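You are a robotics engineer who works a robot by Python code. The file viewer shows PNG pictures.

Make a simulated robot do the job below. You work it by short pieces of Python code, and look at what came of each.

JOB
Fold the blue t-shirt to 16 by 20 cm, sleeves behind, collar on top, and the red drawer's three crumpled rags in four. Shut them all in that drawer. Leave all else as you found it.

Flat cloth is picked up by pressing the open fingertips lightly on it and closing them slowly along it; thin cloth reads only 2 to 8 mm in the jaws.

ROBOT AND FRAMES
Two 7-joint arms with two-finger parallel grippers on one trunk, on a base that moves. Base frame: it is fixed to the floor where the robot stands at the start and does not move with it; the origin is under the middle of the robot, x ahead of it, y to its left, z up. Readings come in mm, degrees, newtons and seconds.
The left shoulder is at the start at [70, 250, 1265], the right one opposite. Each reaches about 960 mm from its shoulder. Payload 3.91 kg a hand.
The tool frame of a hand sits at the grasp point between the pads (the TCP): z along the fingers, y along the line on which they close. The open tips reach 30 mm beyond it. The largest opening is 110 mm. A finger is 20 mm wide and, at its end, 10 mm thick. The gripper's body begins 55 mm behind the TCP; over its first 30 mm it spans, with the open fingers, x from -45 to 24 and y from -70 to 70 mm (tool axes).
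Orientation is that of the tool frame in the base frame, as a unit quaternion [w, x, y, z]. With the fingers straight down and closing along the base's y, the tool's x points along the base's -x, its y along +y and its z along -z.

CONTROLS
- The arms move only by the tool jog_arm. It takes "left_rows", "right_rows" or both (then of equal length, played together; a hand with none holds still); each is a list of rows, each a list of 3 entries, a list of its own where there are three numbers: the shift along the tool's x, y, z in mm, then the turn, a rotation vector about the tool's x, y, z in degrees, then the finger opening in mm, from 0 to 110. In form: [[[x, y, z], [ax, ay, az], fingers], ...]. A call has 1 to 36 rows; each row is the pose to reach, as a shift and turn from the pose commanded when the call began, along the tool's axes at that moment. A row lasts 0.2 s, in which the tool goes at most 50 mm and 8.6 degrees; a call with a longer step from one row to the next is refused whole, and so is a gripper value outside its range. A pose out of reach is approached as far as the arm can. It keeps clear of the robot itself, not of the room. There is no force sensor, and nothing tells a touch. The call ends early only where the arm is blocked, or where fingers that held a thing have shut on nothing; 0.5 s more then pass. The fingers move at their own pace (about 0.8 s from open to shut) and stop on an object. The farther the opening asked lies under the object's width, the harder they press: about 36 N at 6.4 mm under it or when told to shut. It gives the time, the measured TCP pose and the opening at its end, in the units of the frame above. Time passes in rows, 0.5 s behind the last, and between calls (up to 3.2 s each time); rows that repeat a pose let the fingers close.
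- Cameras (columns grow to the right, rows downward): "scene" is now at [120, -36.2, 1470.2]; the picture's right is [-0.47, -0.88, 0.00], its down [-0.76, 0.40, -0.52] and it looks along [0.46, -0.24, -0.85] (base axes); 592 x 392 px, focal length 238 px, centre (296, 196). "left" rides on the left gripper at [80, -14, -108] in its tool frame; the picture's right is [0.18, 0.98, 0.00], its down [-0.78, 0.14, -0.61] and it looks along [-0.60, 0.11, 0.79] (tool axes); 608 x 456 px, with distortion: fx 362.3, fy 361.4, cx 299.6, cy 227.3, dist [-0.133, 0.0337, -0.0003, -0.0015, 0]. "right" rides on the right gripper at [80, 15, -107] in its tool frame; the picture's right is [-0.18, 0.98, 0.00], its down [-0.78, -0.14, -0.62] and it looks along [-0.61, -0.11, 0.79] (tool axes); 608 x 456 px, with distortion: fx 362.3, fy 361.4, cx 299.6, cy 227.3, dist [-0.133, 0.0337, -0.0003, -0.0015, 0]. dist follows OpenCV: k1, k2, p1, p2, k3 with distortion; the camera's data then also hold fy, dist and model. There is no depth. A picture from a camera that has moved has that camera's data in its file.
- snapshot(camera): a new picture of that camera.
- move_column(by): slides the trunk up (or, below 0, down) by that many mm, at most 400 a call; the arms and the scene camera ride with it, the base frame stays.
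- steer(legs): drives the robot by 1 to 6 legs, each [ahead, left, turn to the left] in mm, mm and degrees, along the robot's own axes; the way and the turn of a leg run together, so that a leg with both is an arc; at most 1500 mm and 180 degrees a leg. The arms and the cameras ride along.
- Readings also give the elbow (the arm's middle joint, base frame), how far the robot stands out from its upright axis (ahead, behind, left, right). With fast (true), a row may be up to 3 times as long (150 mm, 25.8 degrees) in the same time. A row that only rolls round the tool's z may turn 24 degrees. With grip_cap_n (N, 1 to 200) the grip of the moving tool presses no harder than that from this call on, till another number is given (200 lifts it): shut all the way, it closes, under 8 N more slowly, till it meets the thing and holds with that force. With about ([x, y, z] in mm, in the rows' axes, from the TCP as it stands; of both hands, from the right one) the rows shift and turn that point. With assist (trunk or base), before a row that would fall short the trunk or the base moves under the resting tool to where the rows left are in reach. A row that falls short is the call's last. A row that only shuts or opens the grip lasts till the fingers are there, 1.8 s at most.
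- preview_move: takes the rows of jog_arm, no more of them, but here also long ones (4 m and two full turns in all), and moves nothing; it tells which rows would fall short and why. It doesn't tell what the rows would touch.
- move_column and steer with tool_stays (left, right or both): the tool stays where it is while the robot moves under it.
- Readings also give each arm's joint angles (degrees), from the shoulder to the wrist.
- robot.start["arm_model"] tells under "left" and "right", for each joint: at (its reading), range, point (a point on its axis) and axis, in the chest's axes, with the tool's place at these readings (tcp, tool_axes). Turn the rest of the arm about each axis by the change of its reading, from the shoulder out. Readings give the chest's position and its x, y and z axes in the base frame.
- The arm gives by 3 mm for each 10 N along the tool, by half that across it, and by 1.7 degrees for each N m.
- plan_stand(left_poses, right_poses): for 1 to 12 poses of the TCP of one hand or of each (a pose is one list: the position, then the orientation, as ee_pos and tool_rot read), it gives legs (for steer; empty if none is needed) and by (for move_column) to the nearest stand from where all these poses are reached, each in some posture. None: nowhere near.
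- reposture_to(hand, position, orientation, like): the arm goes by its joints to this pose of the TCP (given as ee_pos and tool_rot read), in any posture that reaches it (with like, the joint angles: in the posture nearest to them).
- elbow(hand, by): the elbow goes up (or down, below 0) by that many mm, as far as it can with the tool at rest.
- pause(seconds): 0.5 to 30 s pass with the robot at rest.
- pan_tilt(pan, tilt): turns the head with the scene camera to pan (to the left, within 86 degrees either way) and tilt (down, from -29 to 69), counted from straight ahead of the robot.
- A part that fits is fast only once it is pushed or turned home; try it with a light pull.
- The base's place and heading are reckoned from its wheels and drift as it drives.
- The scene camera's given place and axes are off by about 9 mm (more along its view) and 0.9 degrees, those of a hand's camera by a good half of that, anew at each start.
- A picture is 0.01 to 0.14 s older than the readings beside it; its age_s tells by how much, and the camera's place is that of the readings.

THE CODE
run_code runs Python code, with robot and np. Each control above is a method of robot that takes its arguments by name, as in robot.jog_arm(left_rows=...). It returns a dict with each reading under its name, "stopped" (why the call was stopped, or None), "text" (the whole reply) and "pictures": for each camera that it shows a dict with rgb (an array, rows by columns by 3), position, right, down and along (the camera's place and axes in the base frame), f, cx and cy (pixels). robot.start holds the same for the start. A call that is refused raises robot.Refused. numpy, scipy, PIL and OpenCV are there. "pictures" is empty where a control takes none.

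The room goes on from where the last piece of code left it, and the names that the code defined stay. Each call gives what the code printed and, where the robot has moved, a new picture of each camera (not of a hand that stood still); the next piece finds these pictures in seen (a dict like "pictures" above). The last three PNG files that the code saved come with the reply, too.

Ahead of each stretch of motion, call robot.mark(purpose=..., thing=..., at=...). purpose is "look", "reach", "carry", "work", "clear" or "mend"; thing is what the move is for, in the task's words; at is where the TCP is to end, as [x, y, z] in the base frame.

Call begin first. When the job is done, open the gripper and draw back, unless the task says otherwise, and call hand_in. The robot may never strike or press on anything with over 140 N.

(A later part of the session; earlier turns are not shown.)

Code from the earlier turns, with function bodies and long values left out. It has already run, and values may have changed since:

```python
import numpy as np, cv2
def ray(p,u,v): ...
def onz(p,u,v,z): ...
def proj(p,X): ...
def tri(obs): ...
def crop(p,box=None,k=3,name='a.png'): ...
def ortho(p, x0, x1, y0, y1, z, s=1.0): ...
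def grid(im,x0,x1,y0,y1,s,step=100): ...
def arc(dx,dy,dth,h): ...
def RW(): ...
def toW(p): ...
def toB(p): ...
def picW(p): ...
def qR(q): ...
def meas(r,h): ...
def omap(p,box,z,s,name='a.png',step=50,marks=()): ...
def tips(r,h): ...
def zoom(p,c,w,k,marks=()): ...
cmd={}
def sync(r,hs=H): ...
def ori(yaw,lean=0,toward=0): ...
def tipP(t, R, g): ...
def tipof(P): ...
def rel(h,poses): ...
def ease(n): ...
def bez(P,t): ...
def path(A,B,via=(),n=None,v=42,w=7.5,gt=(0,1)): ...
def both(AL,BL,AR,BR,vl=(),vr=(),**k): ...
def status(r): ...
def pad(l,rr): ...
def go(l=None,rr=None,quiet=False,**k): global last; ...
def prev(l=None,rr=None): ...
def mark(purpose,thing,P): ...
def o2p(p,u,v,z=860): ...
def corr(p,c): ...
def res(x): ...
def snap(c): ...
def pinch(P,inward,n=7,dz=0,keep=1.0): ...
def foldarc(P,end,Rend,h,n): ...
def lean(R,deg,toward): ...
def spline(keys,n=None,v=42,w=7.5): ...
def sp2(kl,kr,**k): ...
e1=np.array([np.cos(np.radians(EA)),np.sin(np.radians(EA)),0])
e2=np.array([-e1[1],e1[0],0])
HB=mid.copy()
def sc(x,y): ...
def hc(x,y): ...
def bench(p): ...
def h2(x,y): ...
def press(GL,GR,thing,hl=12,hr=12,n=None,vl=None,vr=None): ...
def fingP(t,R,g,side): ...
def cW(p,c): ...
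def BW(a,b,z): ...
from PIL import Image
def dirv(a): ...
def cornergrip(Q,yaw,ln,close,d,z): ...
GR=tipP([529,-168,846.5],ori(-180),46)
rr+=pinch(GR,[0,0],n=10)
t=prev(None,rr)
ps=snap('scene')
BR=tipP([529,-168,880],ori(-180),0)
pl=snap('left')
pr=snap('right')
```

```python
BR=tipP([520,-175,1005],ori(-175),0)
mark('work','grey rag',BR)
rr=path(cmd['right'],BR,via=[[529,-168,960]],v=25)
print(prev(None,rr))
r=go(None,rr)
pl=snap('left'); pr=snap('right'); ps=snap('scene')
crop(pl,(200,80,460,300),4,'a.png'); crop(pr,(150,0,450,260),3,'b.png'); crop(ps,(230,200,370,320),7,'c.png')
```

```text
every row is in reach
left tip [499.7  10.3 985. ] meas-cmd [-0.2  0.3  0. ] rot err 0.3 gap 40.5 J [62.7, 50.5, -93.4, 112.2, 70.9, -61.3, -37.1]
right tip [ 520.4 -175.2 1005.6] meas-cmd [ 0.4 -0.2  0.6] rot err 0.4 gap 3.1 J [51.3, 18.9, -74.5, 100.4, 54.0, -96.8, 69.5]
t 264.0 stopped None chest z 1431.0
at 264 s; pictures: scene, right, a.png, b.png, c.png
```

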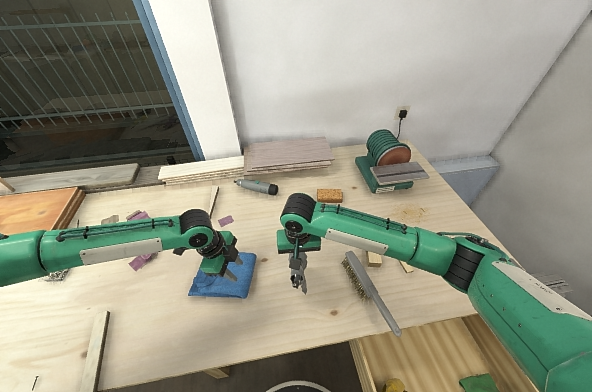

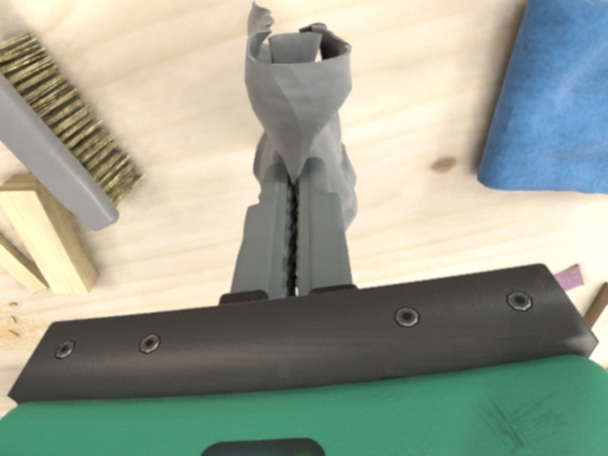

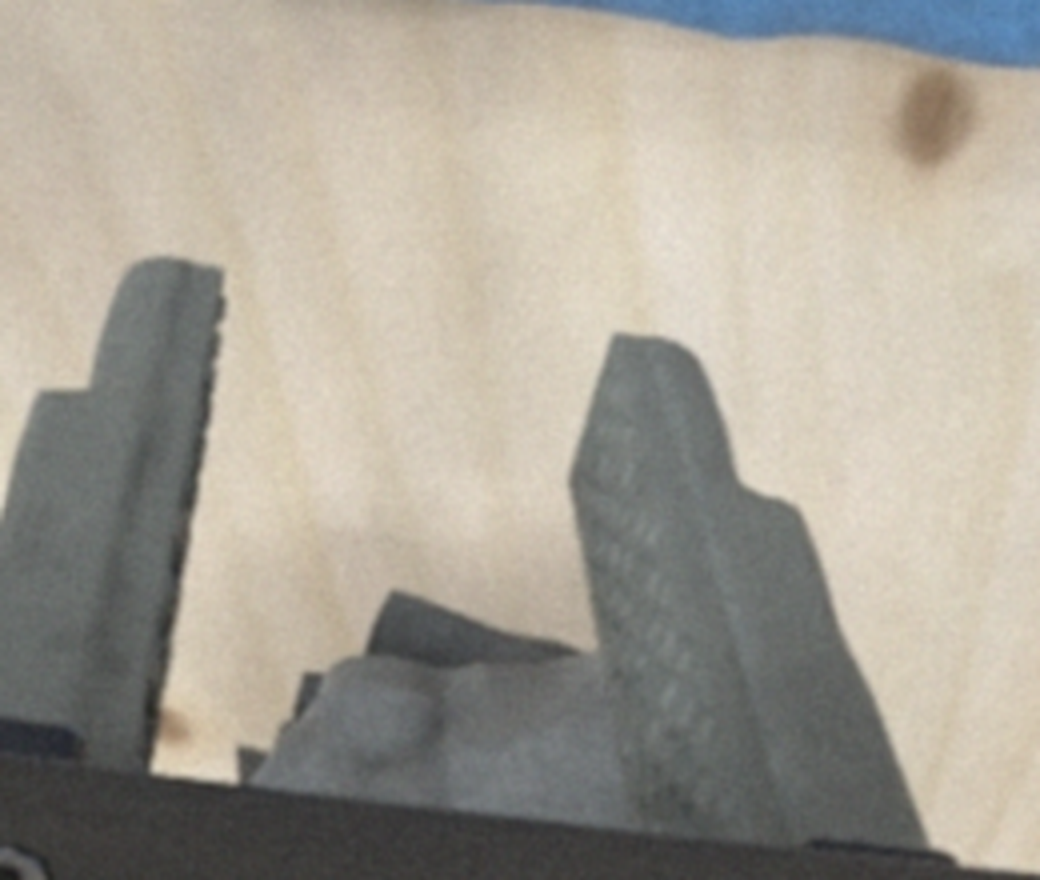

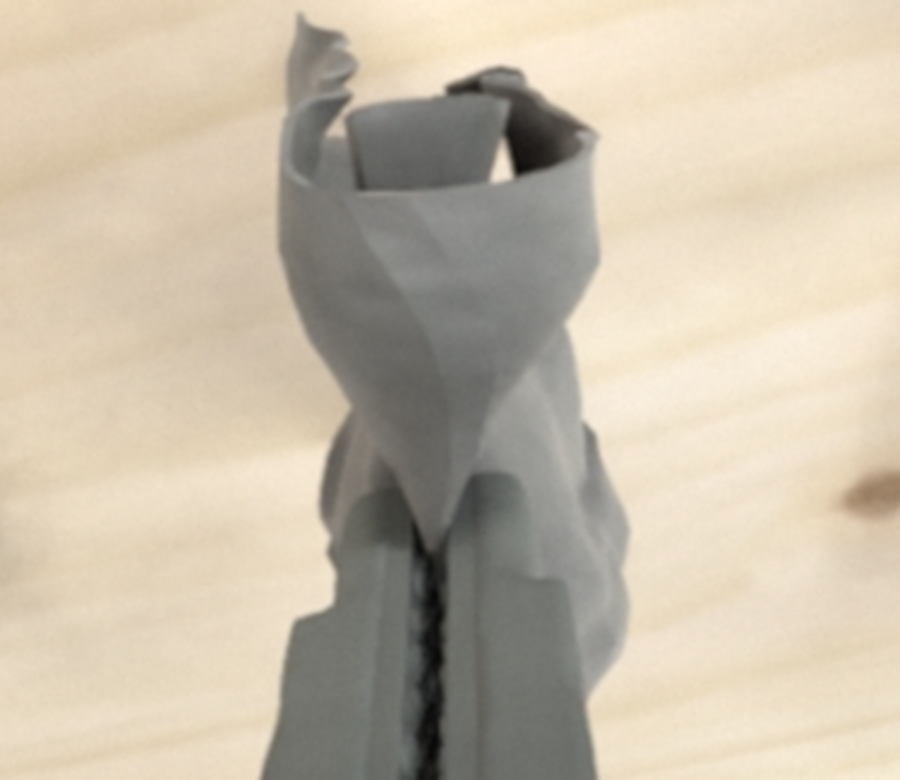

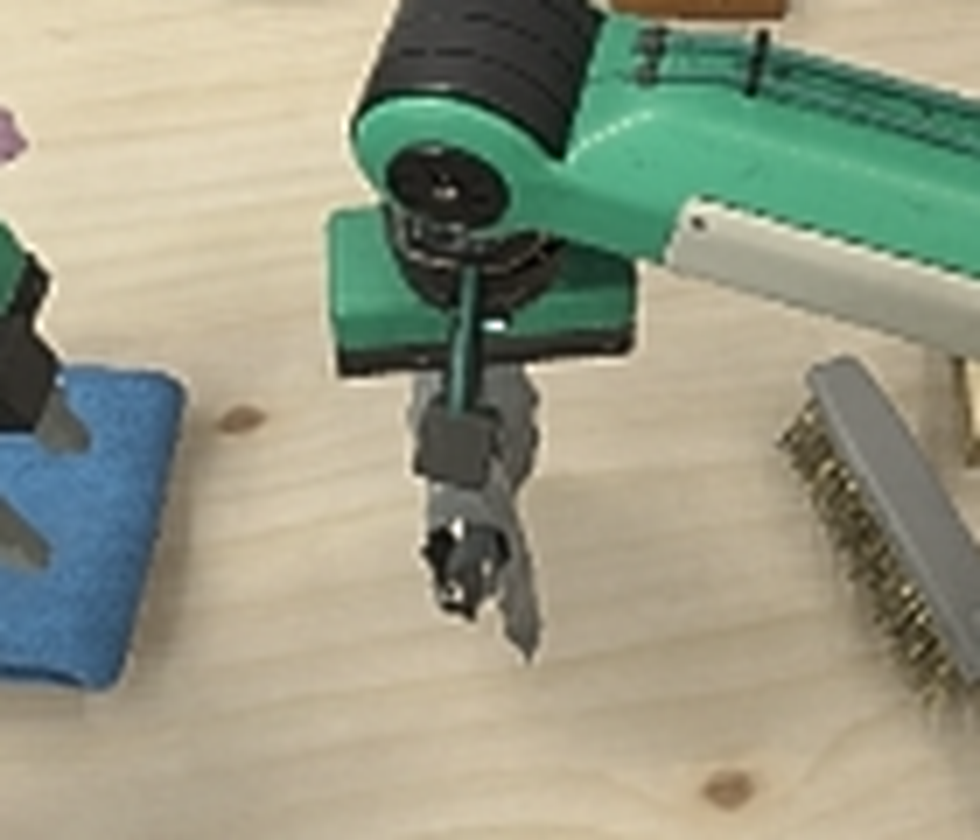

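```python
E=BW(-255,-8,790); print(E)
kr=[cmd['right'],tipP([470,-300,1062],ori(-152),0),tipP([380,-500,1055],ori(-120),0),tipP([250,-630,940],ori(-93),0),tipP(E,ori(-80,6,10),0)]
rr=spline(kr,v=40)
t=prev(None,rr); print(t,len(rr))
if 'every row' in t:
    mark('carry','grey rag',kr[-1])
    r=go(None,rr)
    pr=snap('right'); ps=snap('scene')
    crop(pr,None,2,'a.png')
```

```text
[ 162.1 -662.5  790. ]
every row is in reach 23
left tip [499.8   8.5 985.5] meas-cmd [-0.1 -1.6  0.5] rot err 0.5 gap 40.5 J [62.8, 50.4, -93.3, 112.0, 71.2, -61.4, -37.3]
right tip [ 161.3 -661.6  791.9] meas-cmd [-0.8  0.7  1.9] rot err 0.4 gap 3.1 J [20.8, 80.1, -100.4, 106.9, 32.8, -31.2, -36.8]
t 270.3 stopped None chest z 1429.8
at 270 s; pictures: scene, right, a.png
```

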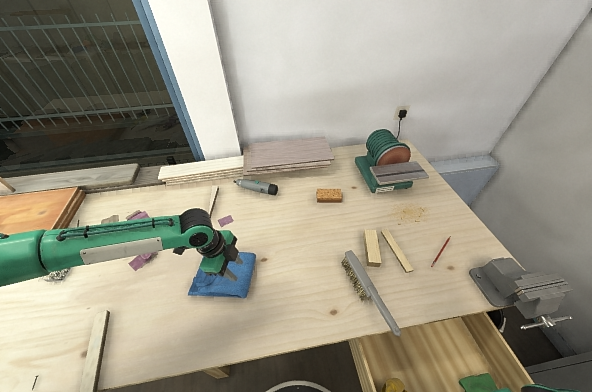

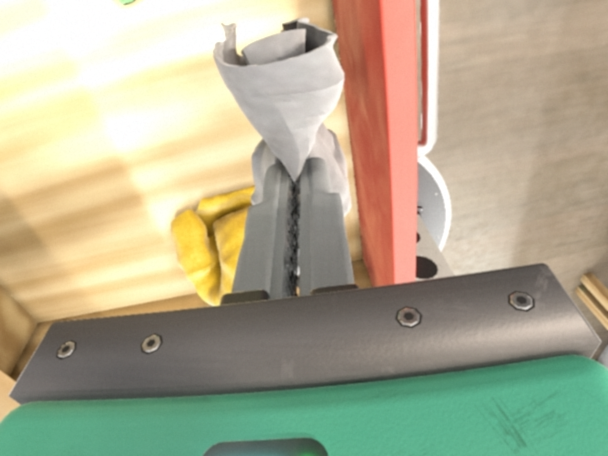

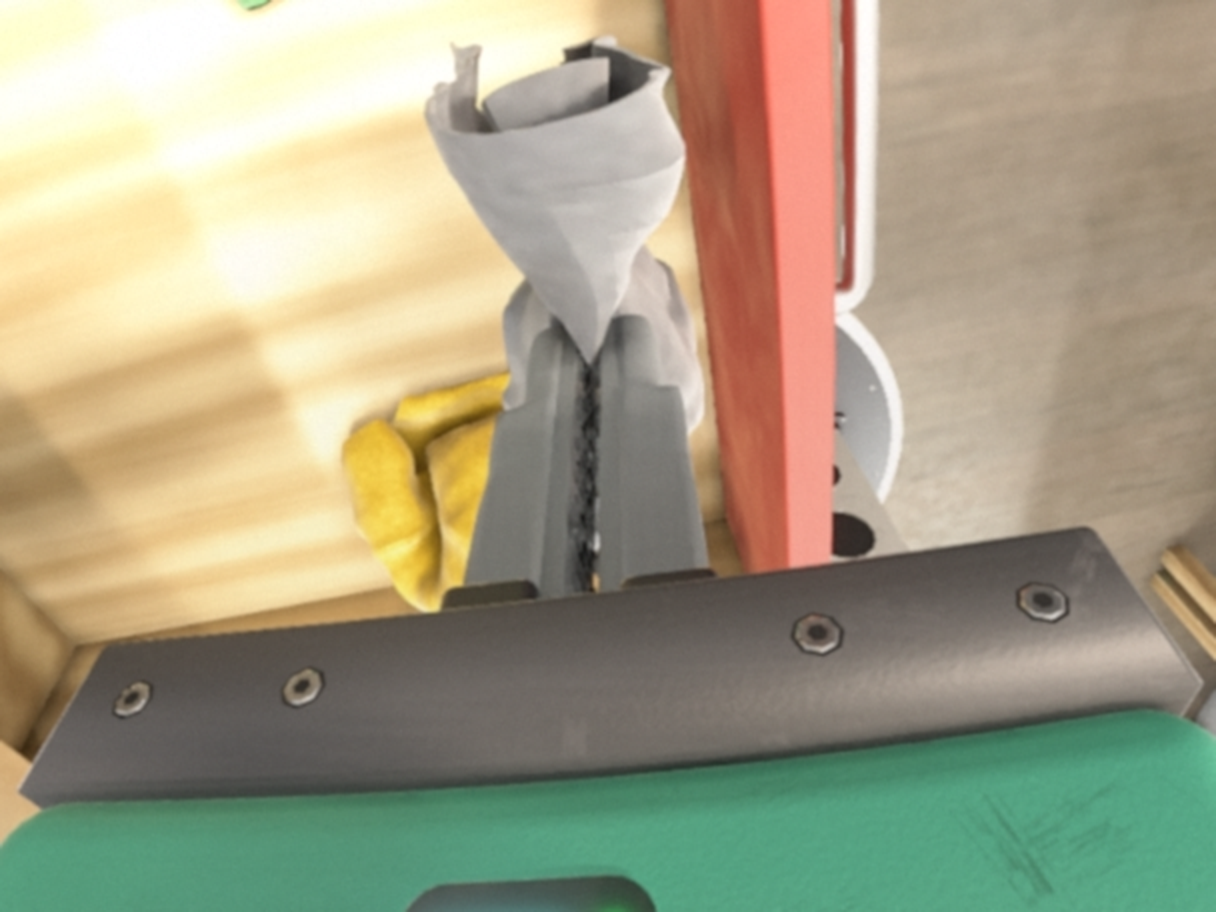

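```python
for nm,(x,y) in dict(green=(127,4),y1=(200,200),y2=(250,187),y3=(172,225),fw1=(335,10),fw2=(362,260),lw=(200,298),lwr=(38,323)).items():
    print(nm,bench(onz(pr,x,y,606)))
print([np.round(proj(pr,BW(-262,-65,z)),0) for z in (670,680,690,700)])
```

```text
green [-155.4  -85.1  606. ]
y1 [-150.6   99.4  606. ]
y2 [-204.4   97.3  606. ]
y3 [-110.7  121.9  606. ]
fw1 [-311.9  -46.2  606. ]
fw2 [-309.4  231.6  606. ]
lw [-98.8 239.6 606. ]
lwr [132.9 228.9 606. ]
[array([[272.,   4.]]), array([[272.,   6.]]), array([[273.,   7.]]), array([[274.,   9.]])]
at 270 s; pictures: none, as the robot has not moved
```

```python
def DK(a,b,z,ln,g=0,yaw=-80): return tipP(BW(a,b,z),ori(yaw,abs(ln),10 if ln>=0 else 190),g)
kr=[cmd['right'],DK(-266,-10,745,10),DK(-250,-10,722,10),DK(-212,-10,699,8),DK(-168,-10,664,2),DK(-120,-10,630,-8),DK(-66,-10,616,-20)]
rr=spline(kr,v=24,w=5)
t=prev(None,rr); print(t,len(rr))
if 'every row' in t:
    mark('carry','grey rag',kr[-1])
    r=go(None,rr)
    pr=snap('right'); ps=snap('scene')
    crop(pr,(150,0,608,300),2.5,'a.png'); crop(ps,(340,300,540,392),6,'b.png')
```

```text
every row is in reach 15
left tip [499.7   8.8 985.5] meas-cmd [-0.1 -1.3  0.5] rot err 0.3 gap 40.5 J [62.8, 50.4, -93.3, 112.0, 71.1, -61.4, -37.3]
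right tip [ 346.8 -631.7  617.3] meas-cmd [-1.7 -0.   1.3] rot err 0.2 gap 2.9 J [5.4, 50.1, -70.4, 65.3, 9.2, -10.8, -30.7]
t 275.2 stopped None chest z 1429.8
at 275 s; pictures: scene, right, a.png, b.png
```

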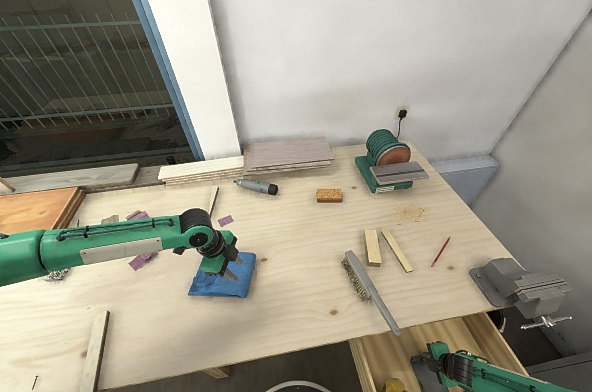

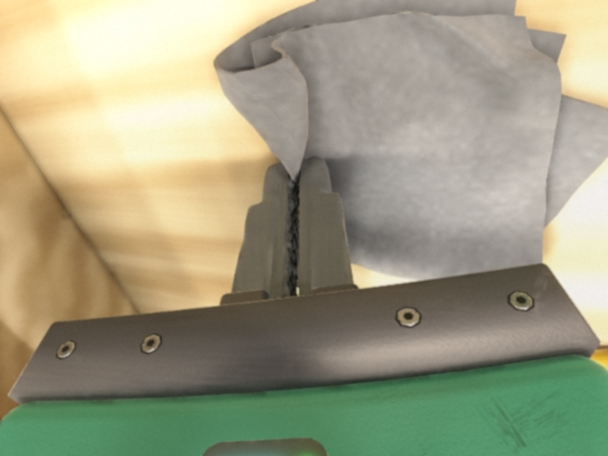

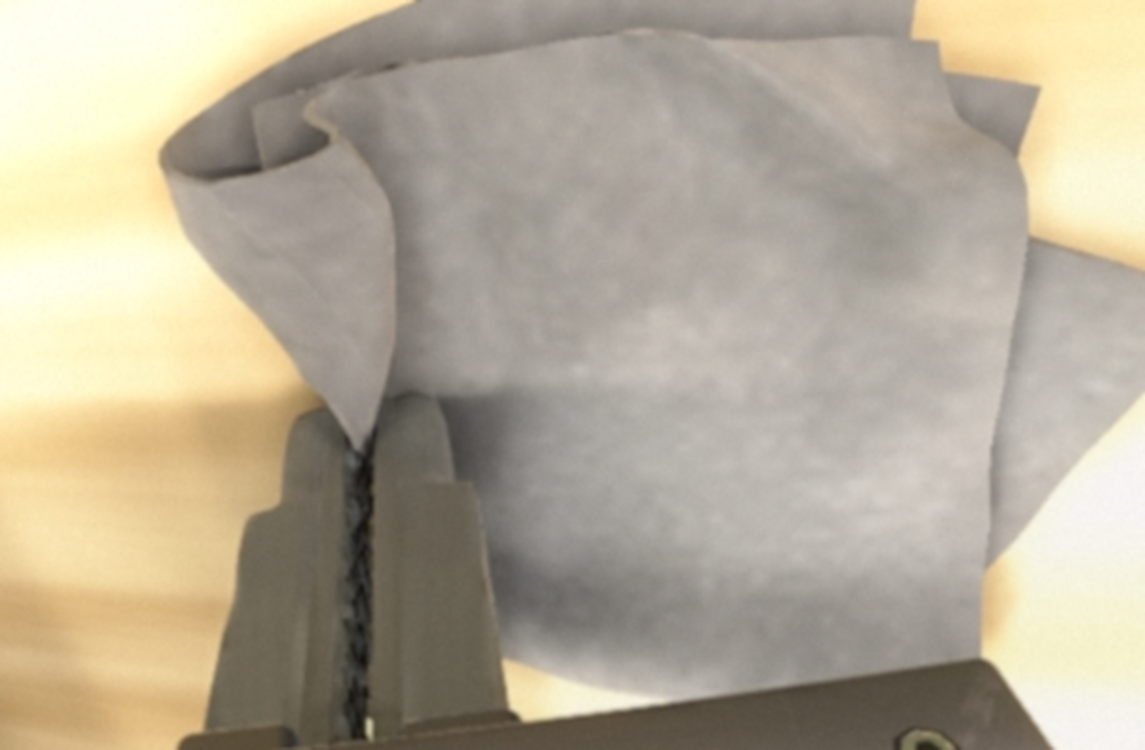

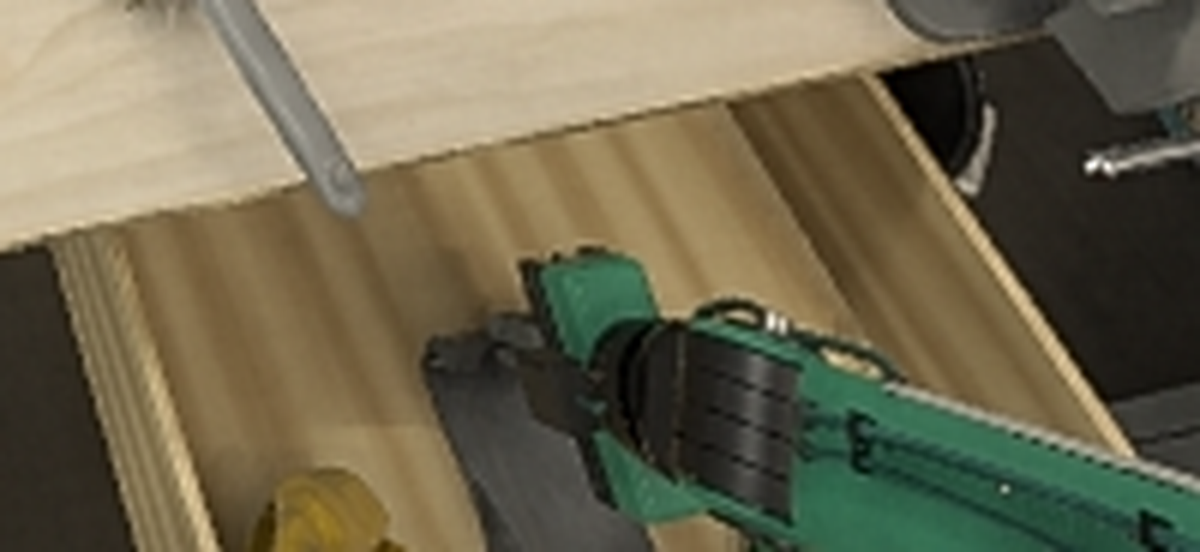

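```python
def bmap(p,box,z,s,name='a.png',step=20):
    a0,a1,b0,b1=box
    A=np.arange(a1,a0,-1/s); B=np.arange(b1,b0,-1/s)
    AA,BB=np.meshgrid(A,B,indexing='ij')
    P=HB[None,:]+AA.reshape(-1,1)*e1+BB.reshape(-1,1)*e2; P[:,2]=z
    uv=proj(p,P).reshape(AA.shape+(2,)).astype(np.float32)
    d=(P-p['position']); c=(d@p['along'])/np.linalg.norm(d,axis=1)
    im=cv2.remap(p['rgb'],uv[...,0],uv[...,1],cv2.INTER_CUBIC); im[(c<0.5).reshape(AA.shape)]=0
    im=grid(im,a0,a1,b0,b1,s,step); Image.fromarray(im).save(name)
bmap(pr,(-240,0,-130,110),608,4,'a.png'); bmap(ps,(-240,0,-130,110),608,4,'b.png')
```

```text
at 275 s; pictures: a.png, b.png
```

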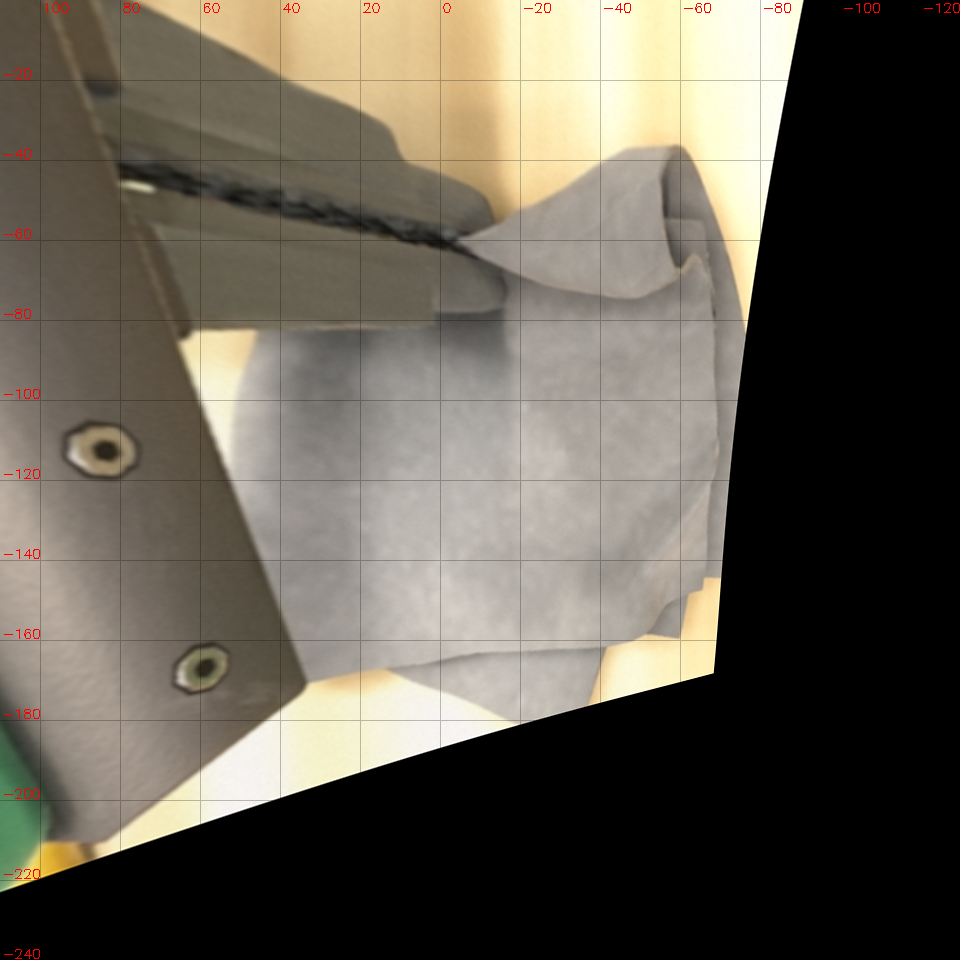

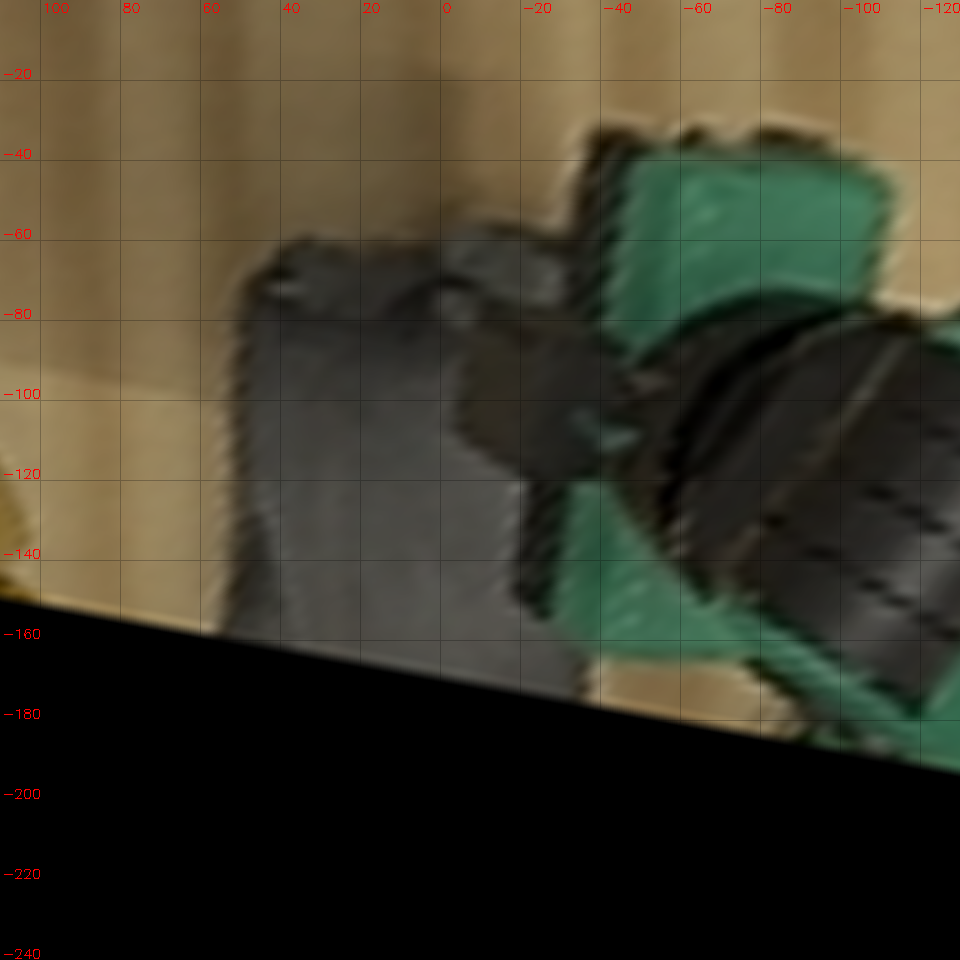

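```python
rr=[DK(-56,-10,614,-22),DK(-48,-10,612,-24),DK(-44,-10,611,-24,12),DK(-38,-10,611,-24,26),DK(-36,-10,614,-24,32)]
kr=[rr[-1],DK(-55,-12,655,-22,32),DK(-120,-35,715,-10,20),DK(-165,-50,715,0,12)]
rr+=spline(kr,v=36)
t=prev(None,rr); print(t,len(rr))
if 'every row' in t:
    mark('clear','grey rag',kr[-1])
    r=go(None,rr)
    pr=snap('right'); ps=snap('scene')
    crop(pr,None,2,'a.png'); bmap(pr,(-280,20,-160,110),608,3.5,'b.png'); bmap(ps,(-280,20,-160,110),608,3.5,'c.png')
```

```text
every row is in reach 12
left tip [499.7   8.4 985.3] meas-cmd [-0.1 -1.8  0.3] rot err 0.5 gap 40.5 J [62.8, 50.4, -93.3, 112.0, 71.1, -61.4, -37.3]
right tip [ 256.7 -687.4  716.2] meas-cmd [-1.2  0.8  1.2] rot err 0.4 gap 12.2 J [20.7, 69.3, -93.8, 87.3, 46.3, -24.4, -51.9]
t 278.6 stopped None chest z 1429.8
at 279 s; pictures: scene, right, a.png, b.png, c.png
```

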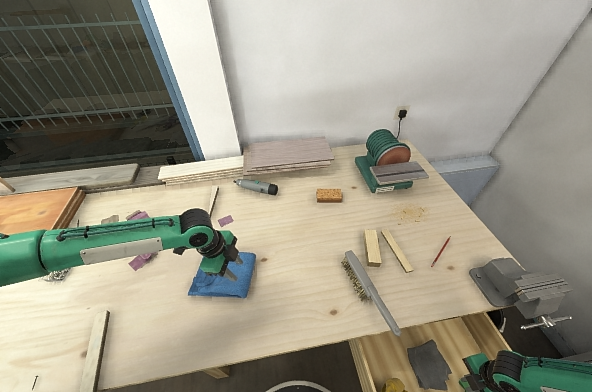

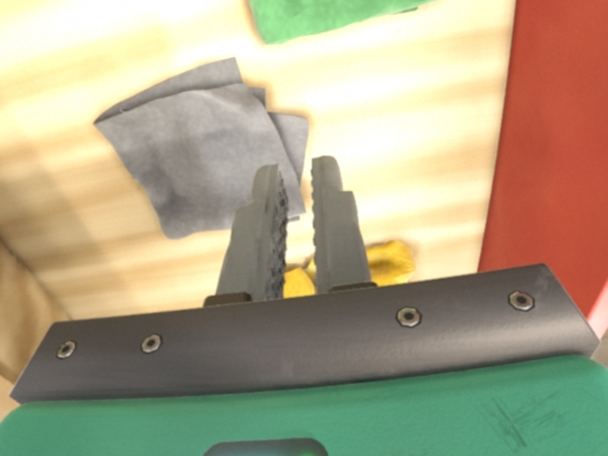

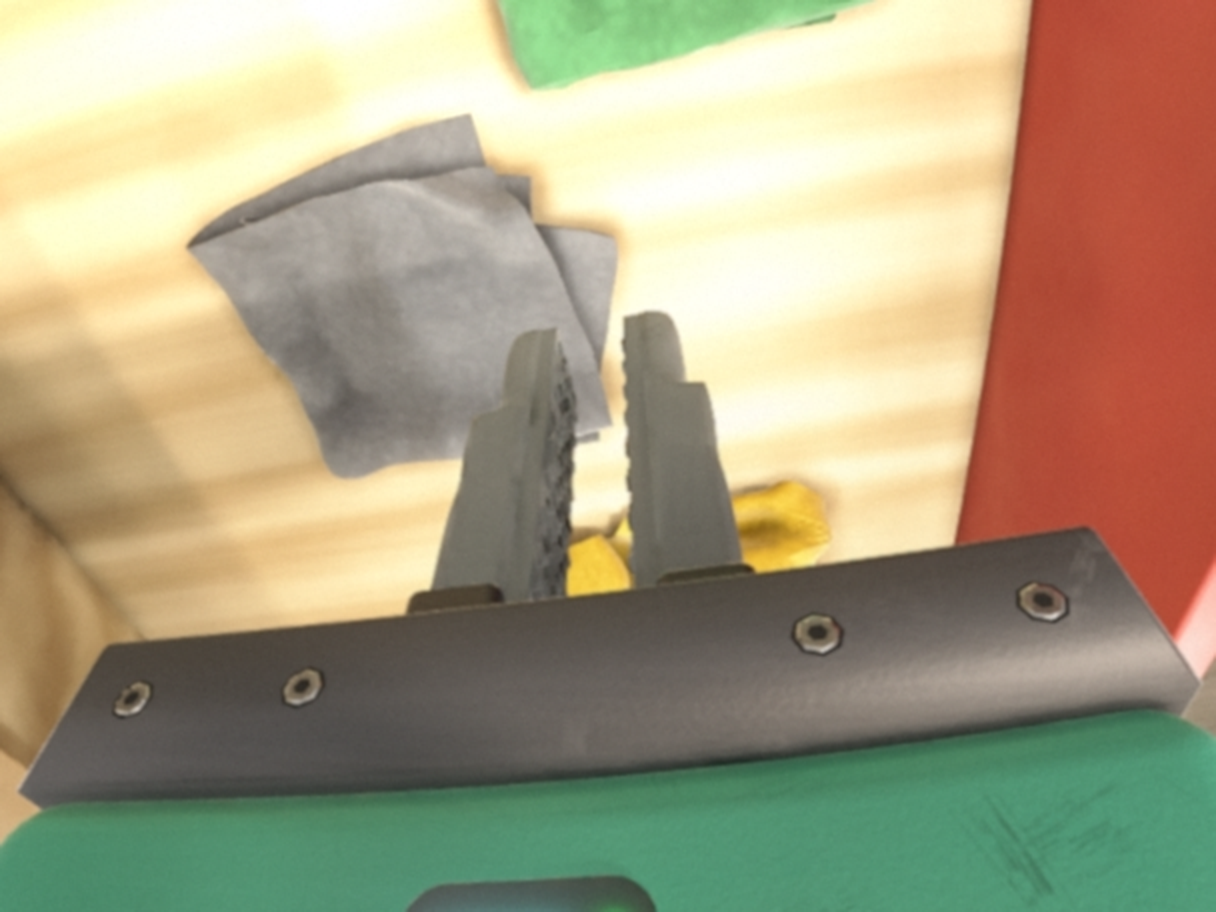

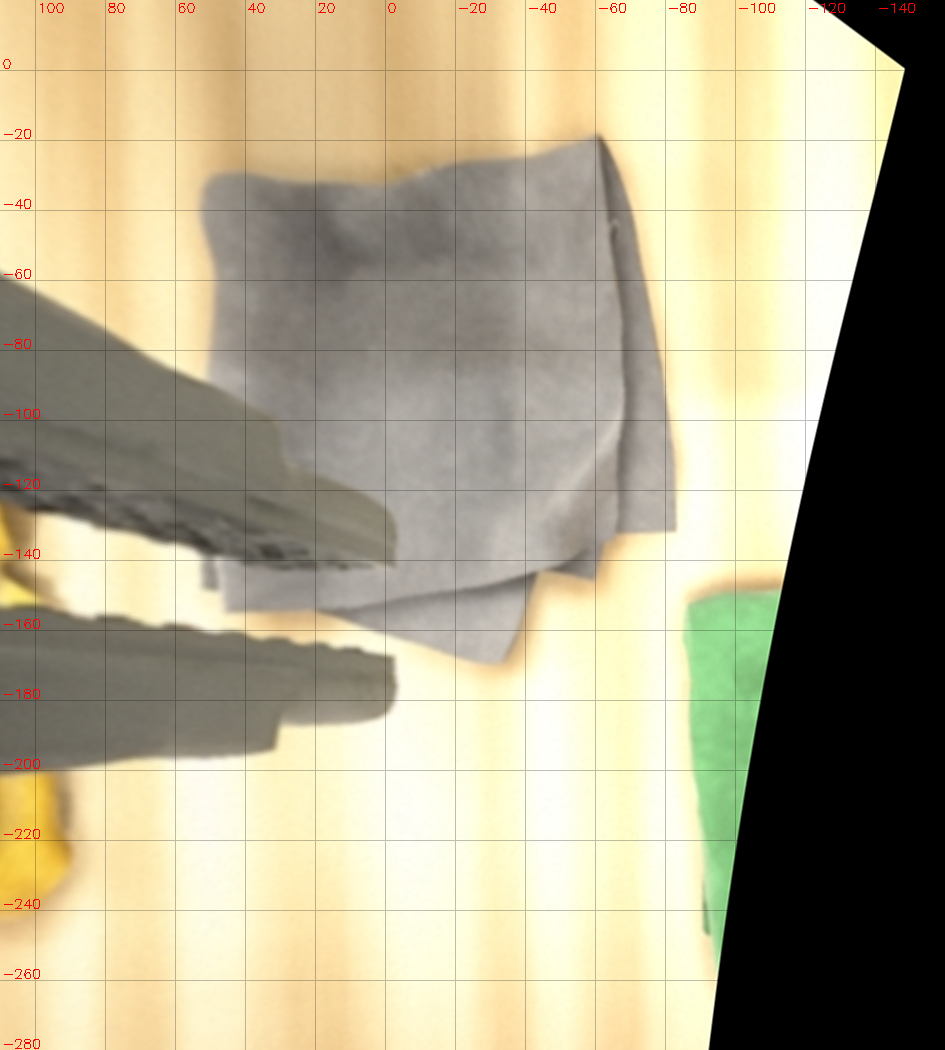

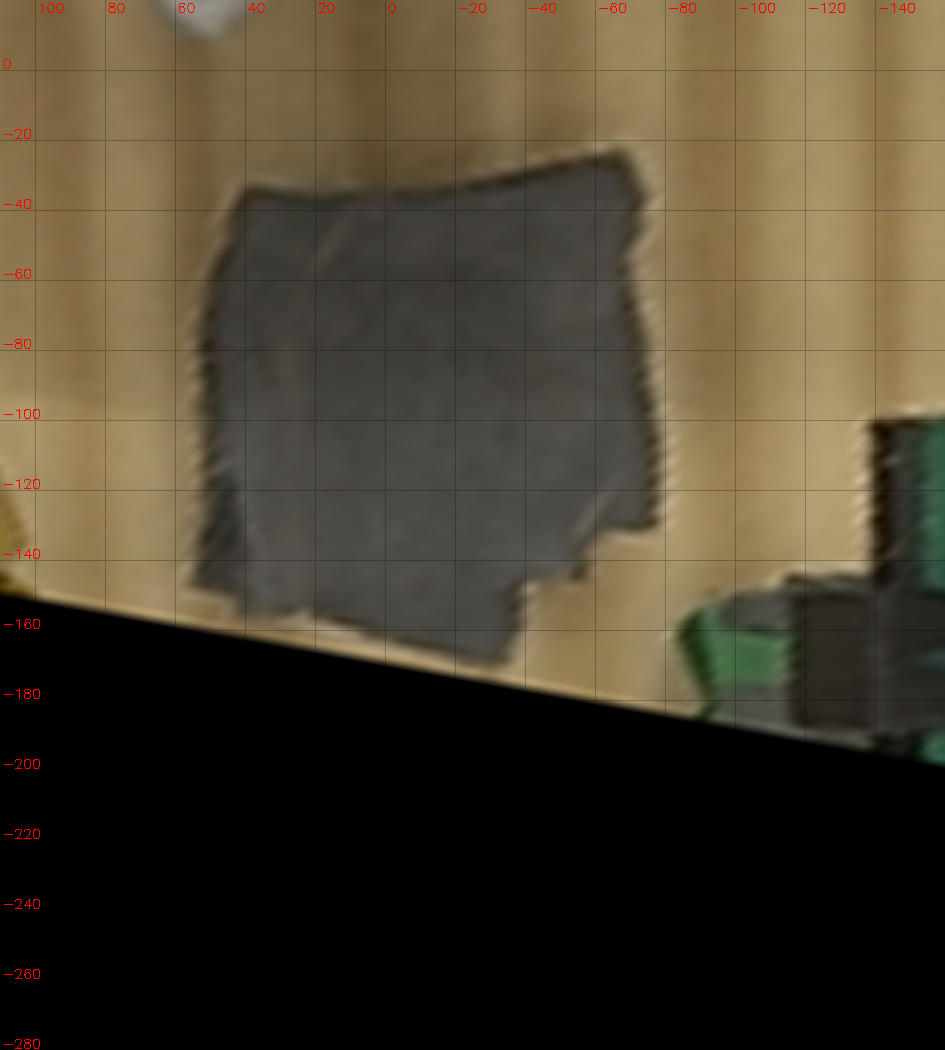

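```python
A=DK(-163,-25,622,0,0); G=DK(-163,-25,602,0,0)
rr=path(cmd['right'],A,via=[BW(-164,-27,680)],n=4,gt=(0,0.5))+path(A,G,n=2)+[G]
G2=DK(-158,-56,602,0,0)
rr+=path(G,G2,n=5)
U=DK(-170,-60,700,0,20)
rr+=path(G2,U,via=[BW(-158,-56,660)],n=4,gt=(0.5,1))
t=prev(None,rr); print(t,len(rr))
if 'every row' in t:
    mark('work','grey rag',G2)
    r=go(None,rr)
    pr=snap('right'); ps=snap('scene')
    bmap(pr,(-280,20,-160,110),608,3.5,'b.png'); bmap(ps,(-280,20,-160,110),608,3.5,'c.png')
```

```text
every row is in reach 16
left tip [499.5   8.5 985.4] meas-cmd [-0.3 -1.6  0.4] rot err 0.5 gap 40.5 J [62.8, 50.4, -93.3, 112.0, 71.1, -61.4, -37.3]
right tip [ 253.5 -698.4  701.2] meas-cmd [-1.3  0.5  1.2] rot err 0.2 gap 19.9 J [22.4, 67.8, -97.4, 83.5, 47.6, -21.4, -52.5]
t 282.3 stopped None chest z 1429.4
at 282 s; pictures: scene, right, b.png, c.png
```

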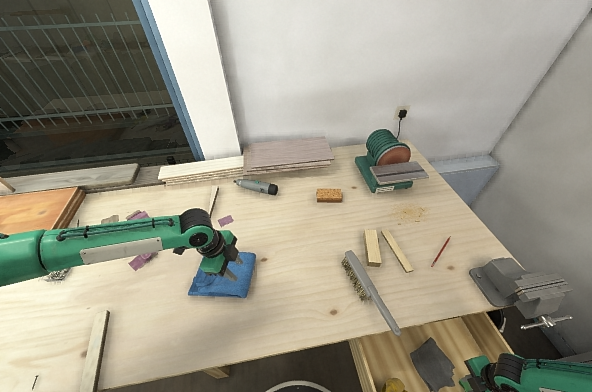

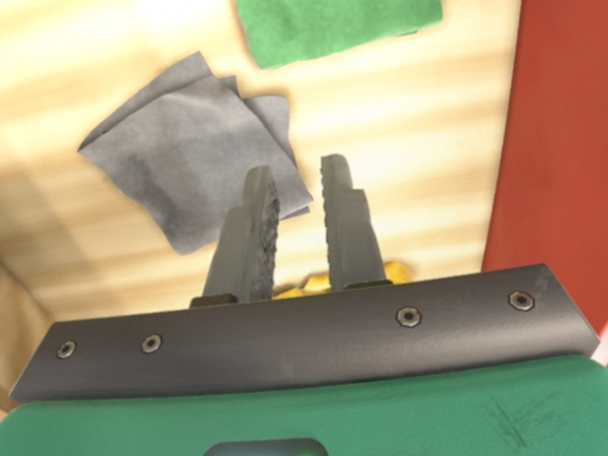

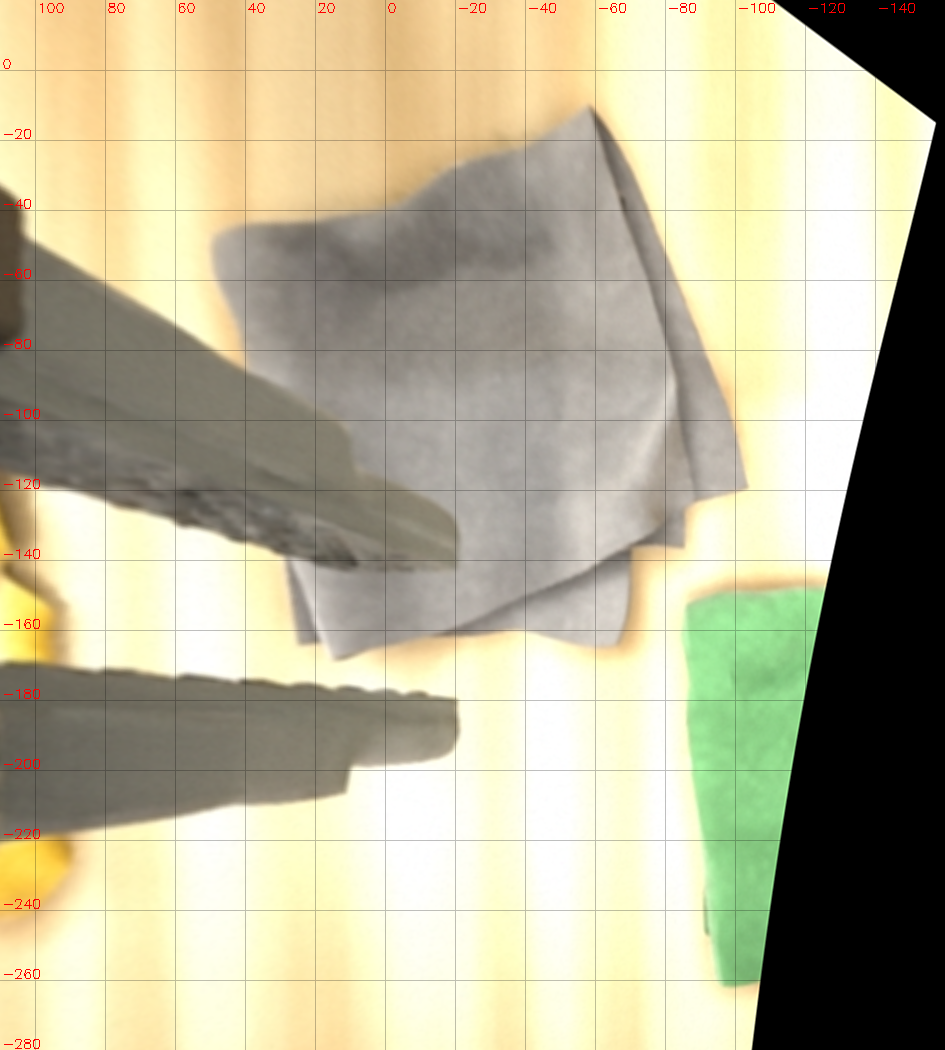

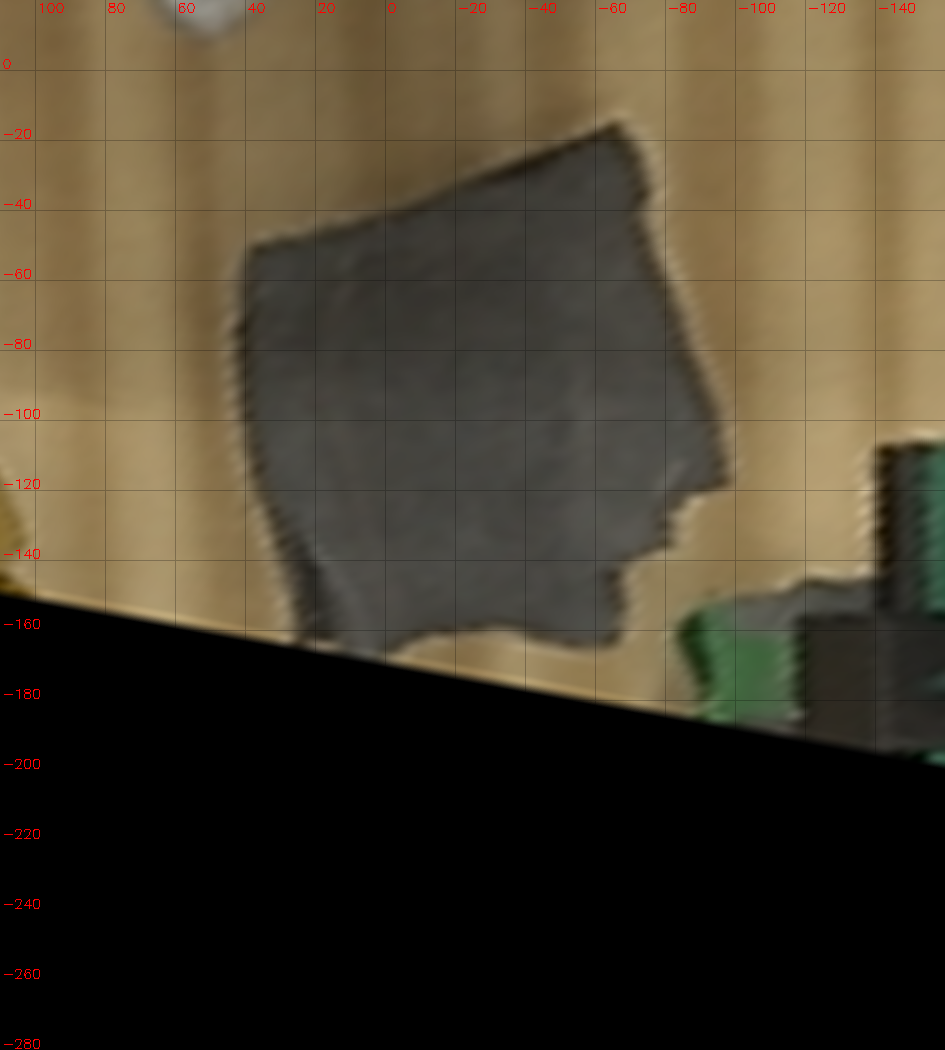

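```python
cb=dirv(-42); P0=np.array([-156.5,-62.5]); c=P0+23*cb
OG=ori(-122)
G=tipP(BW(c[0],c[1],601.5),OG,46); A=tipP(BW(c[0],c[1],622),OG,46)
rr=path(cmd['right'],A,via=[BW(c[0],c[1],680)],n=7,gt=(0,0.7))+path(A,G,n=2)+[G]
for g in (41,36,31,26,21,16,12):
    cc=c+cb*(46-g)/2; rr.append(tipP(BW(cc[0],cc[1],601.5),OG,g))
rr.append(rr[-1])
U=tipP(BW(-150,-85,705),ori(-100),12)
rr+=path(rr[-1],U,via=[BW(cc[0],cc[1],670)],n=5)
t=prev(None,rr); print(t,len(rr))
if 'every row' in t:
    mark('work','grey rag',G)
    r=go(None,rr)
    pr=snap('right'); ps=snap('scene')
    bmap(pr,(-280,20,-160,110),608,3.5,'b.png'); bmap(ps,(-280,20,-160,110),608,3.5,'c.png'); crop(pr,(100,0,500,280),3,'a.png')
```

```text
every row is in reach 23
left tip [499.5   8.5 985.4] meas-cmd [-0.3 -1.6  0.4] rot err 0.5 gap 40.5 J [62.8, 50.4, -93.3, 112.0, 71.1, -61.4, -37.3]
right tip [ 277.3 -719.2  706.6] meas-cmd [-1.5  1.   1.6] rot err 0.3 gap 11.2 J [22.6, 68.0, -94.2, 80.6, 58.1, -22.3, -44.2]
t 287.3 stopped None chest z 1429.9
at 287 s; pictures: scene, right, b.png, c.png, a.png
```

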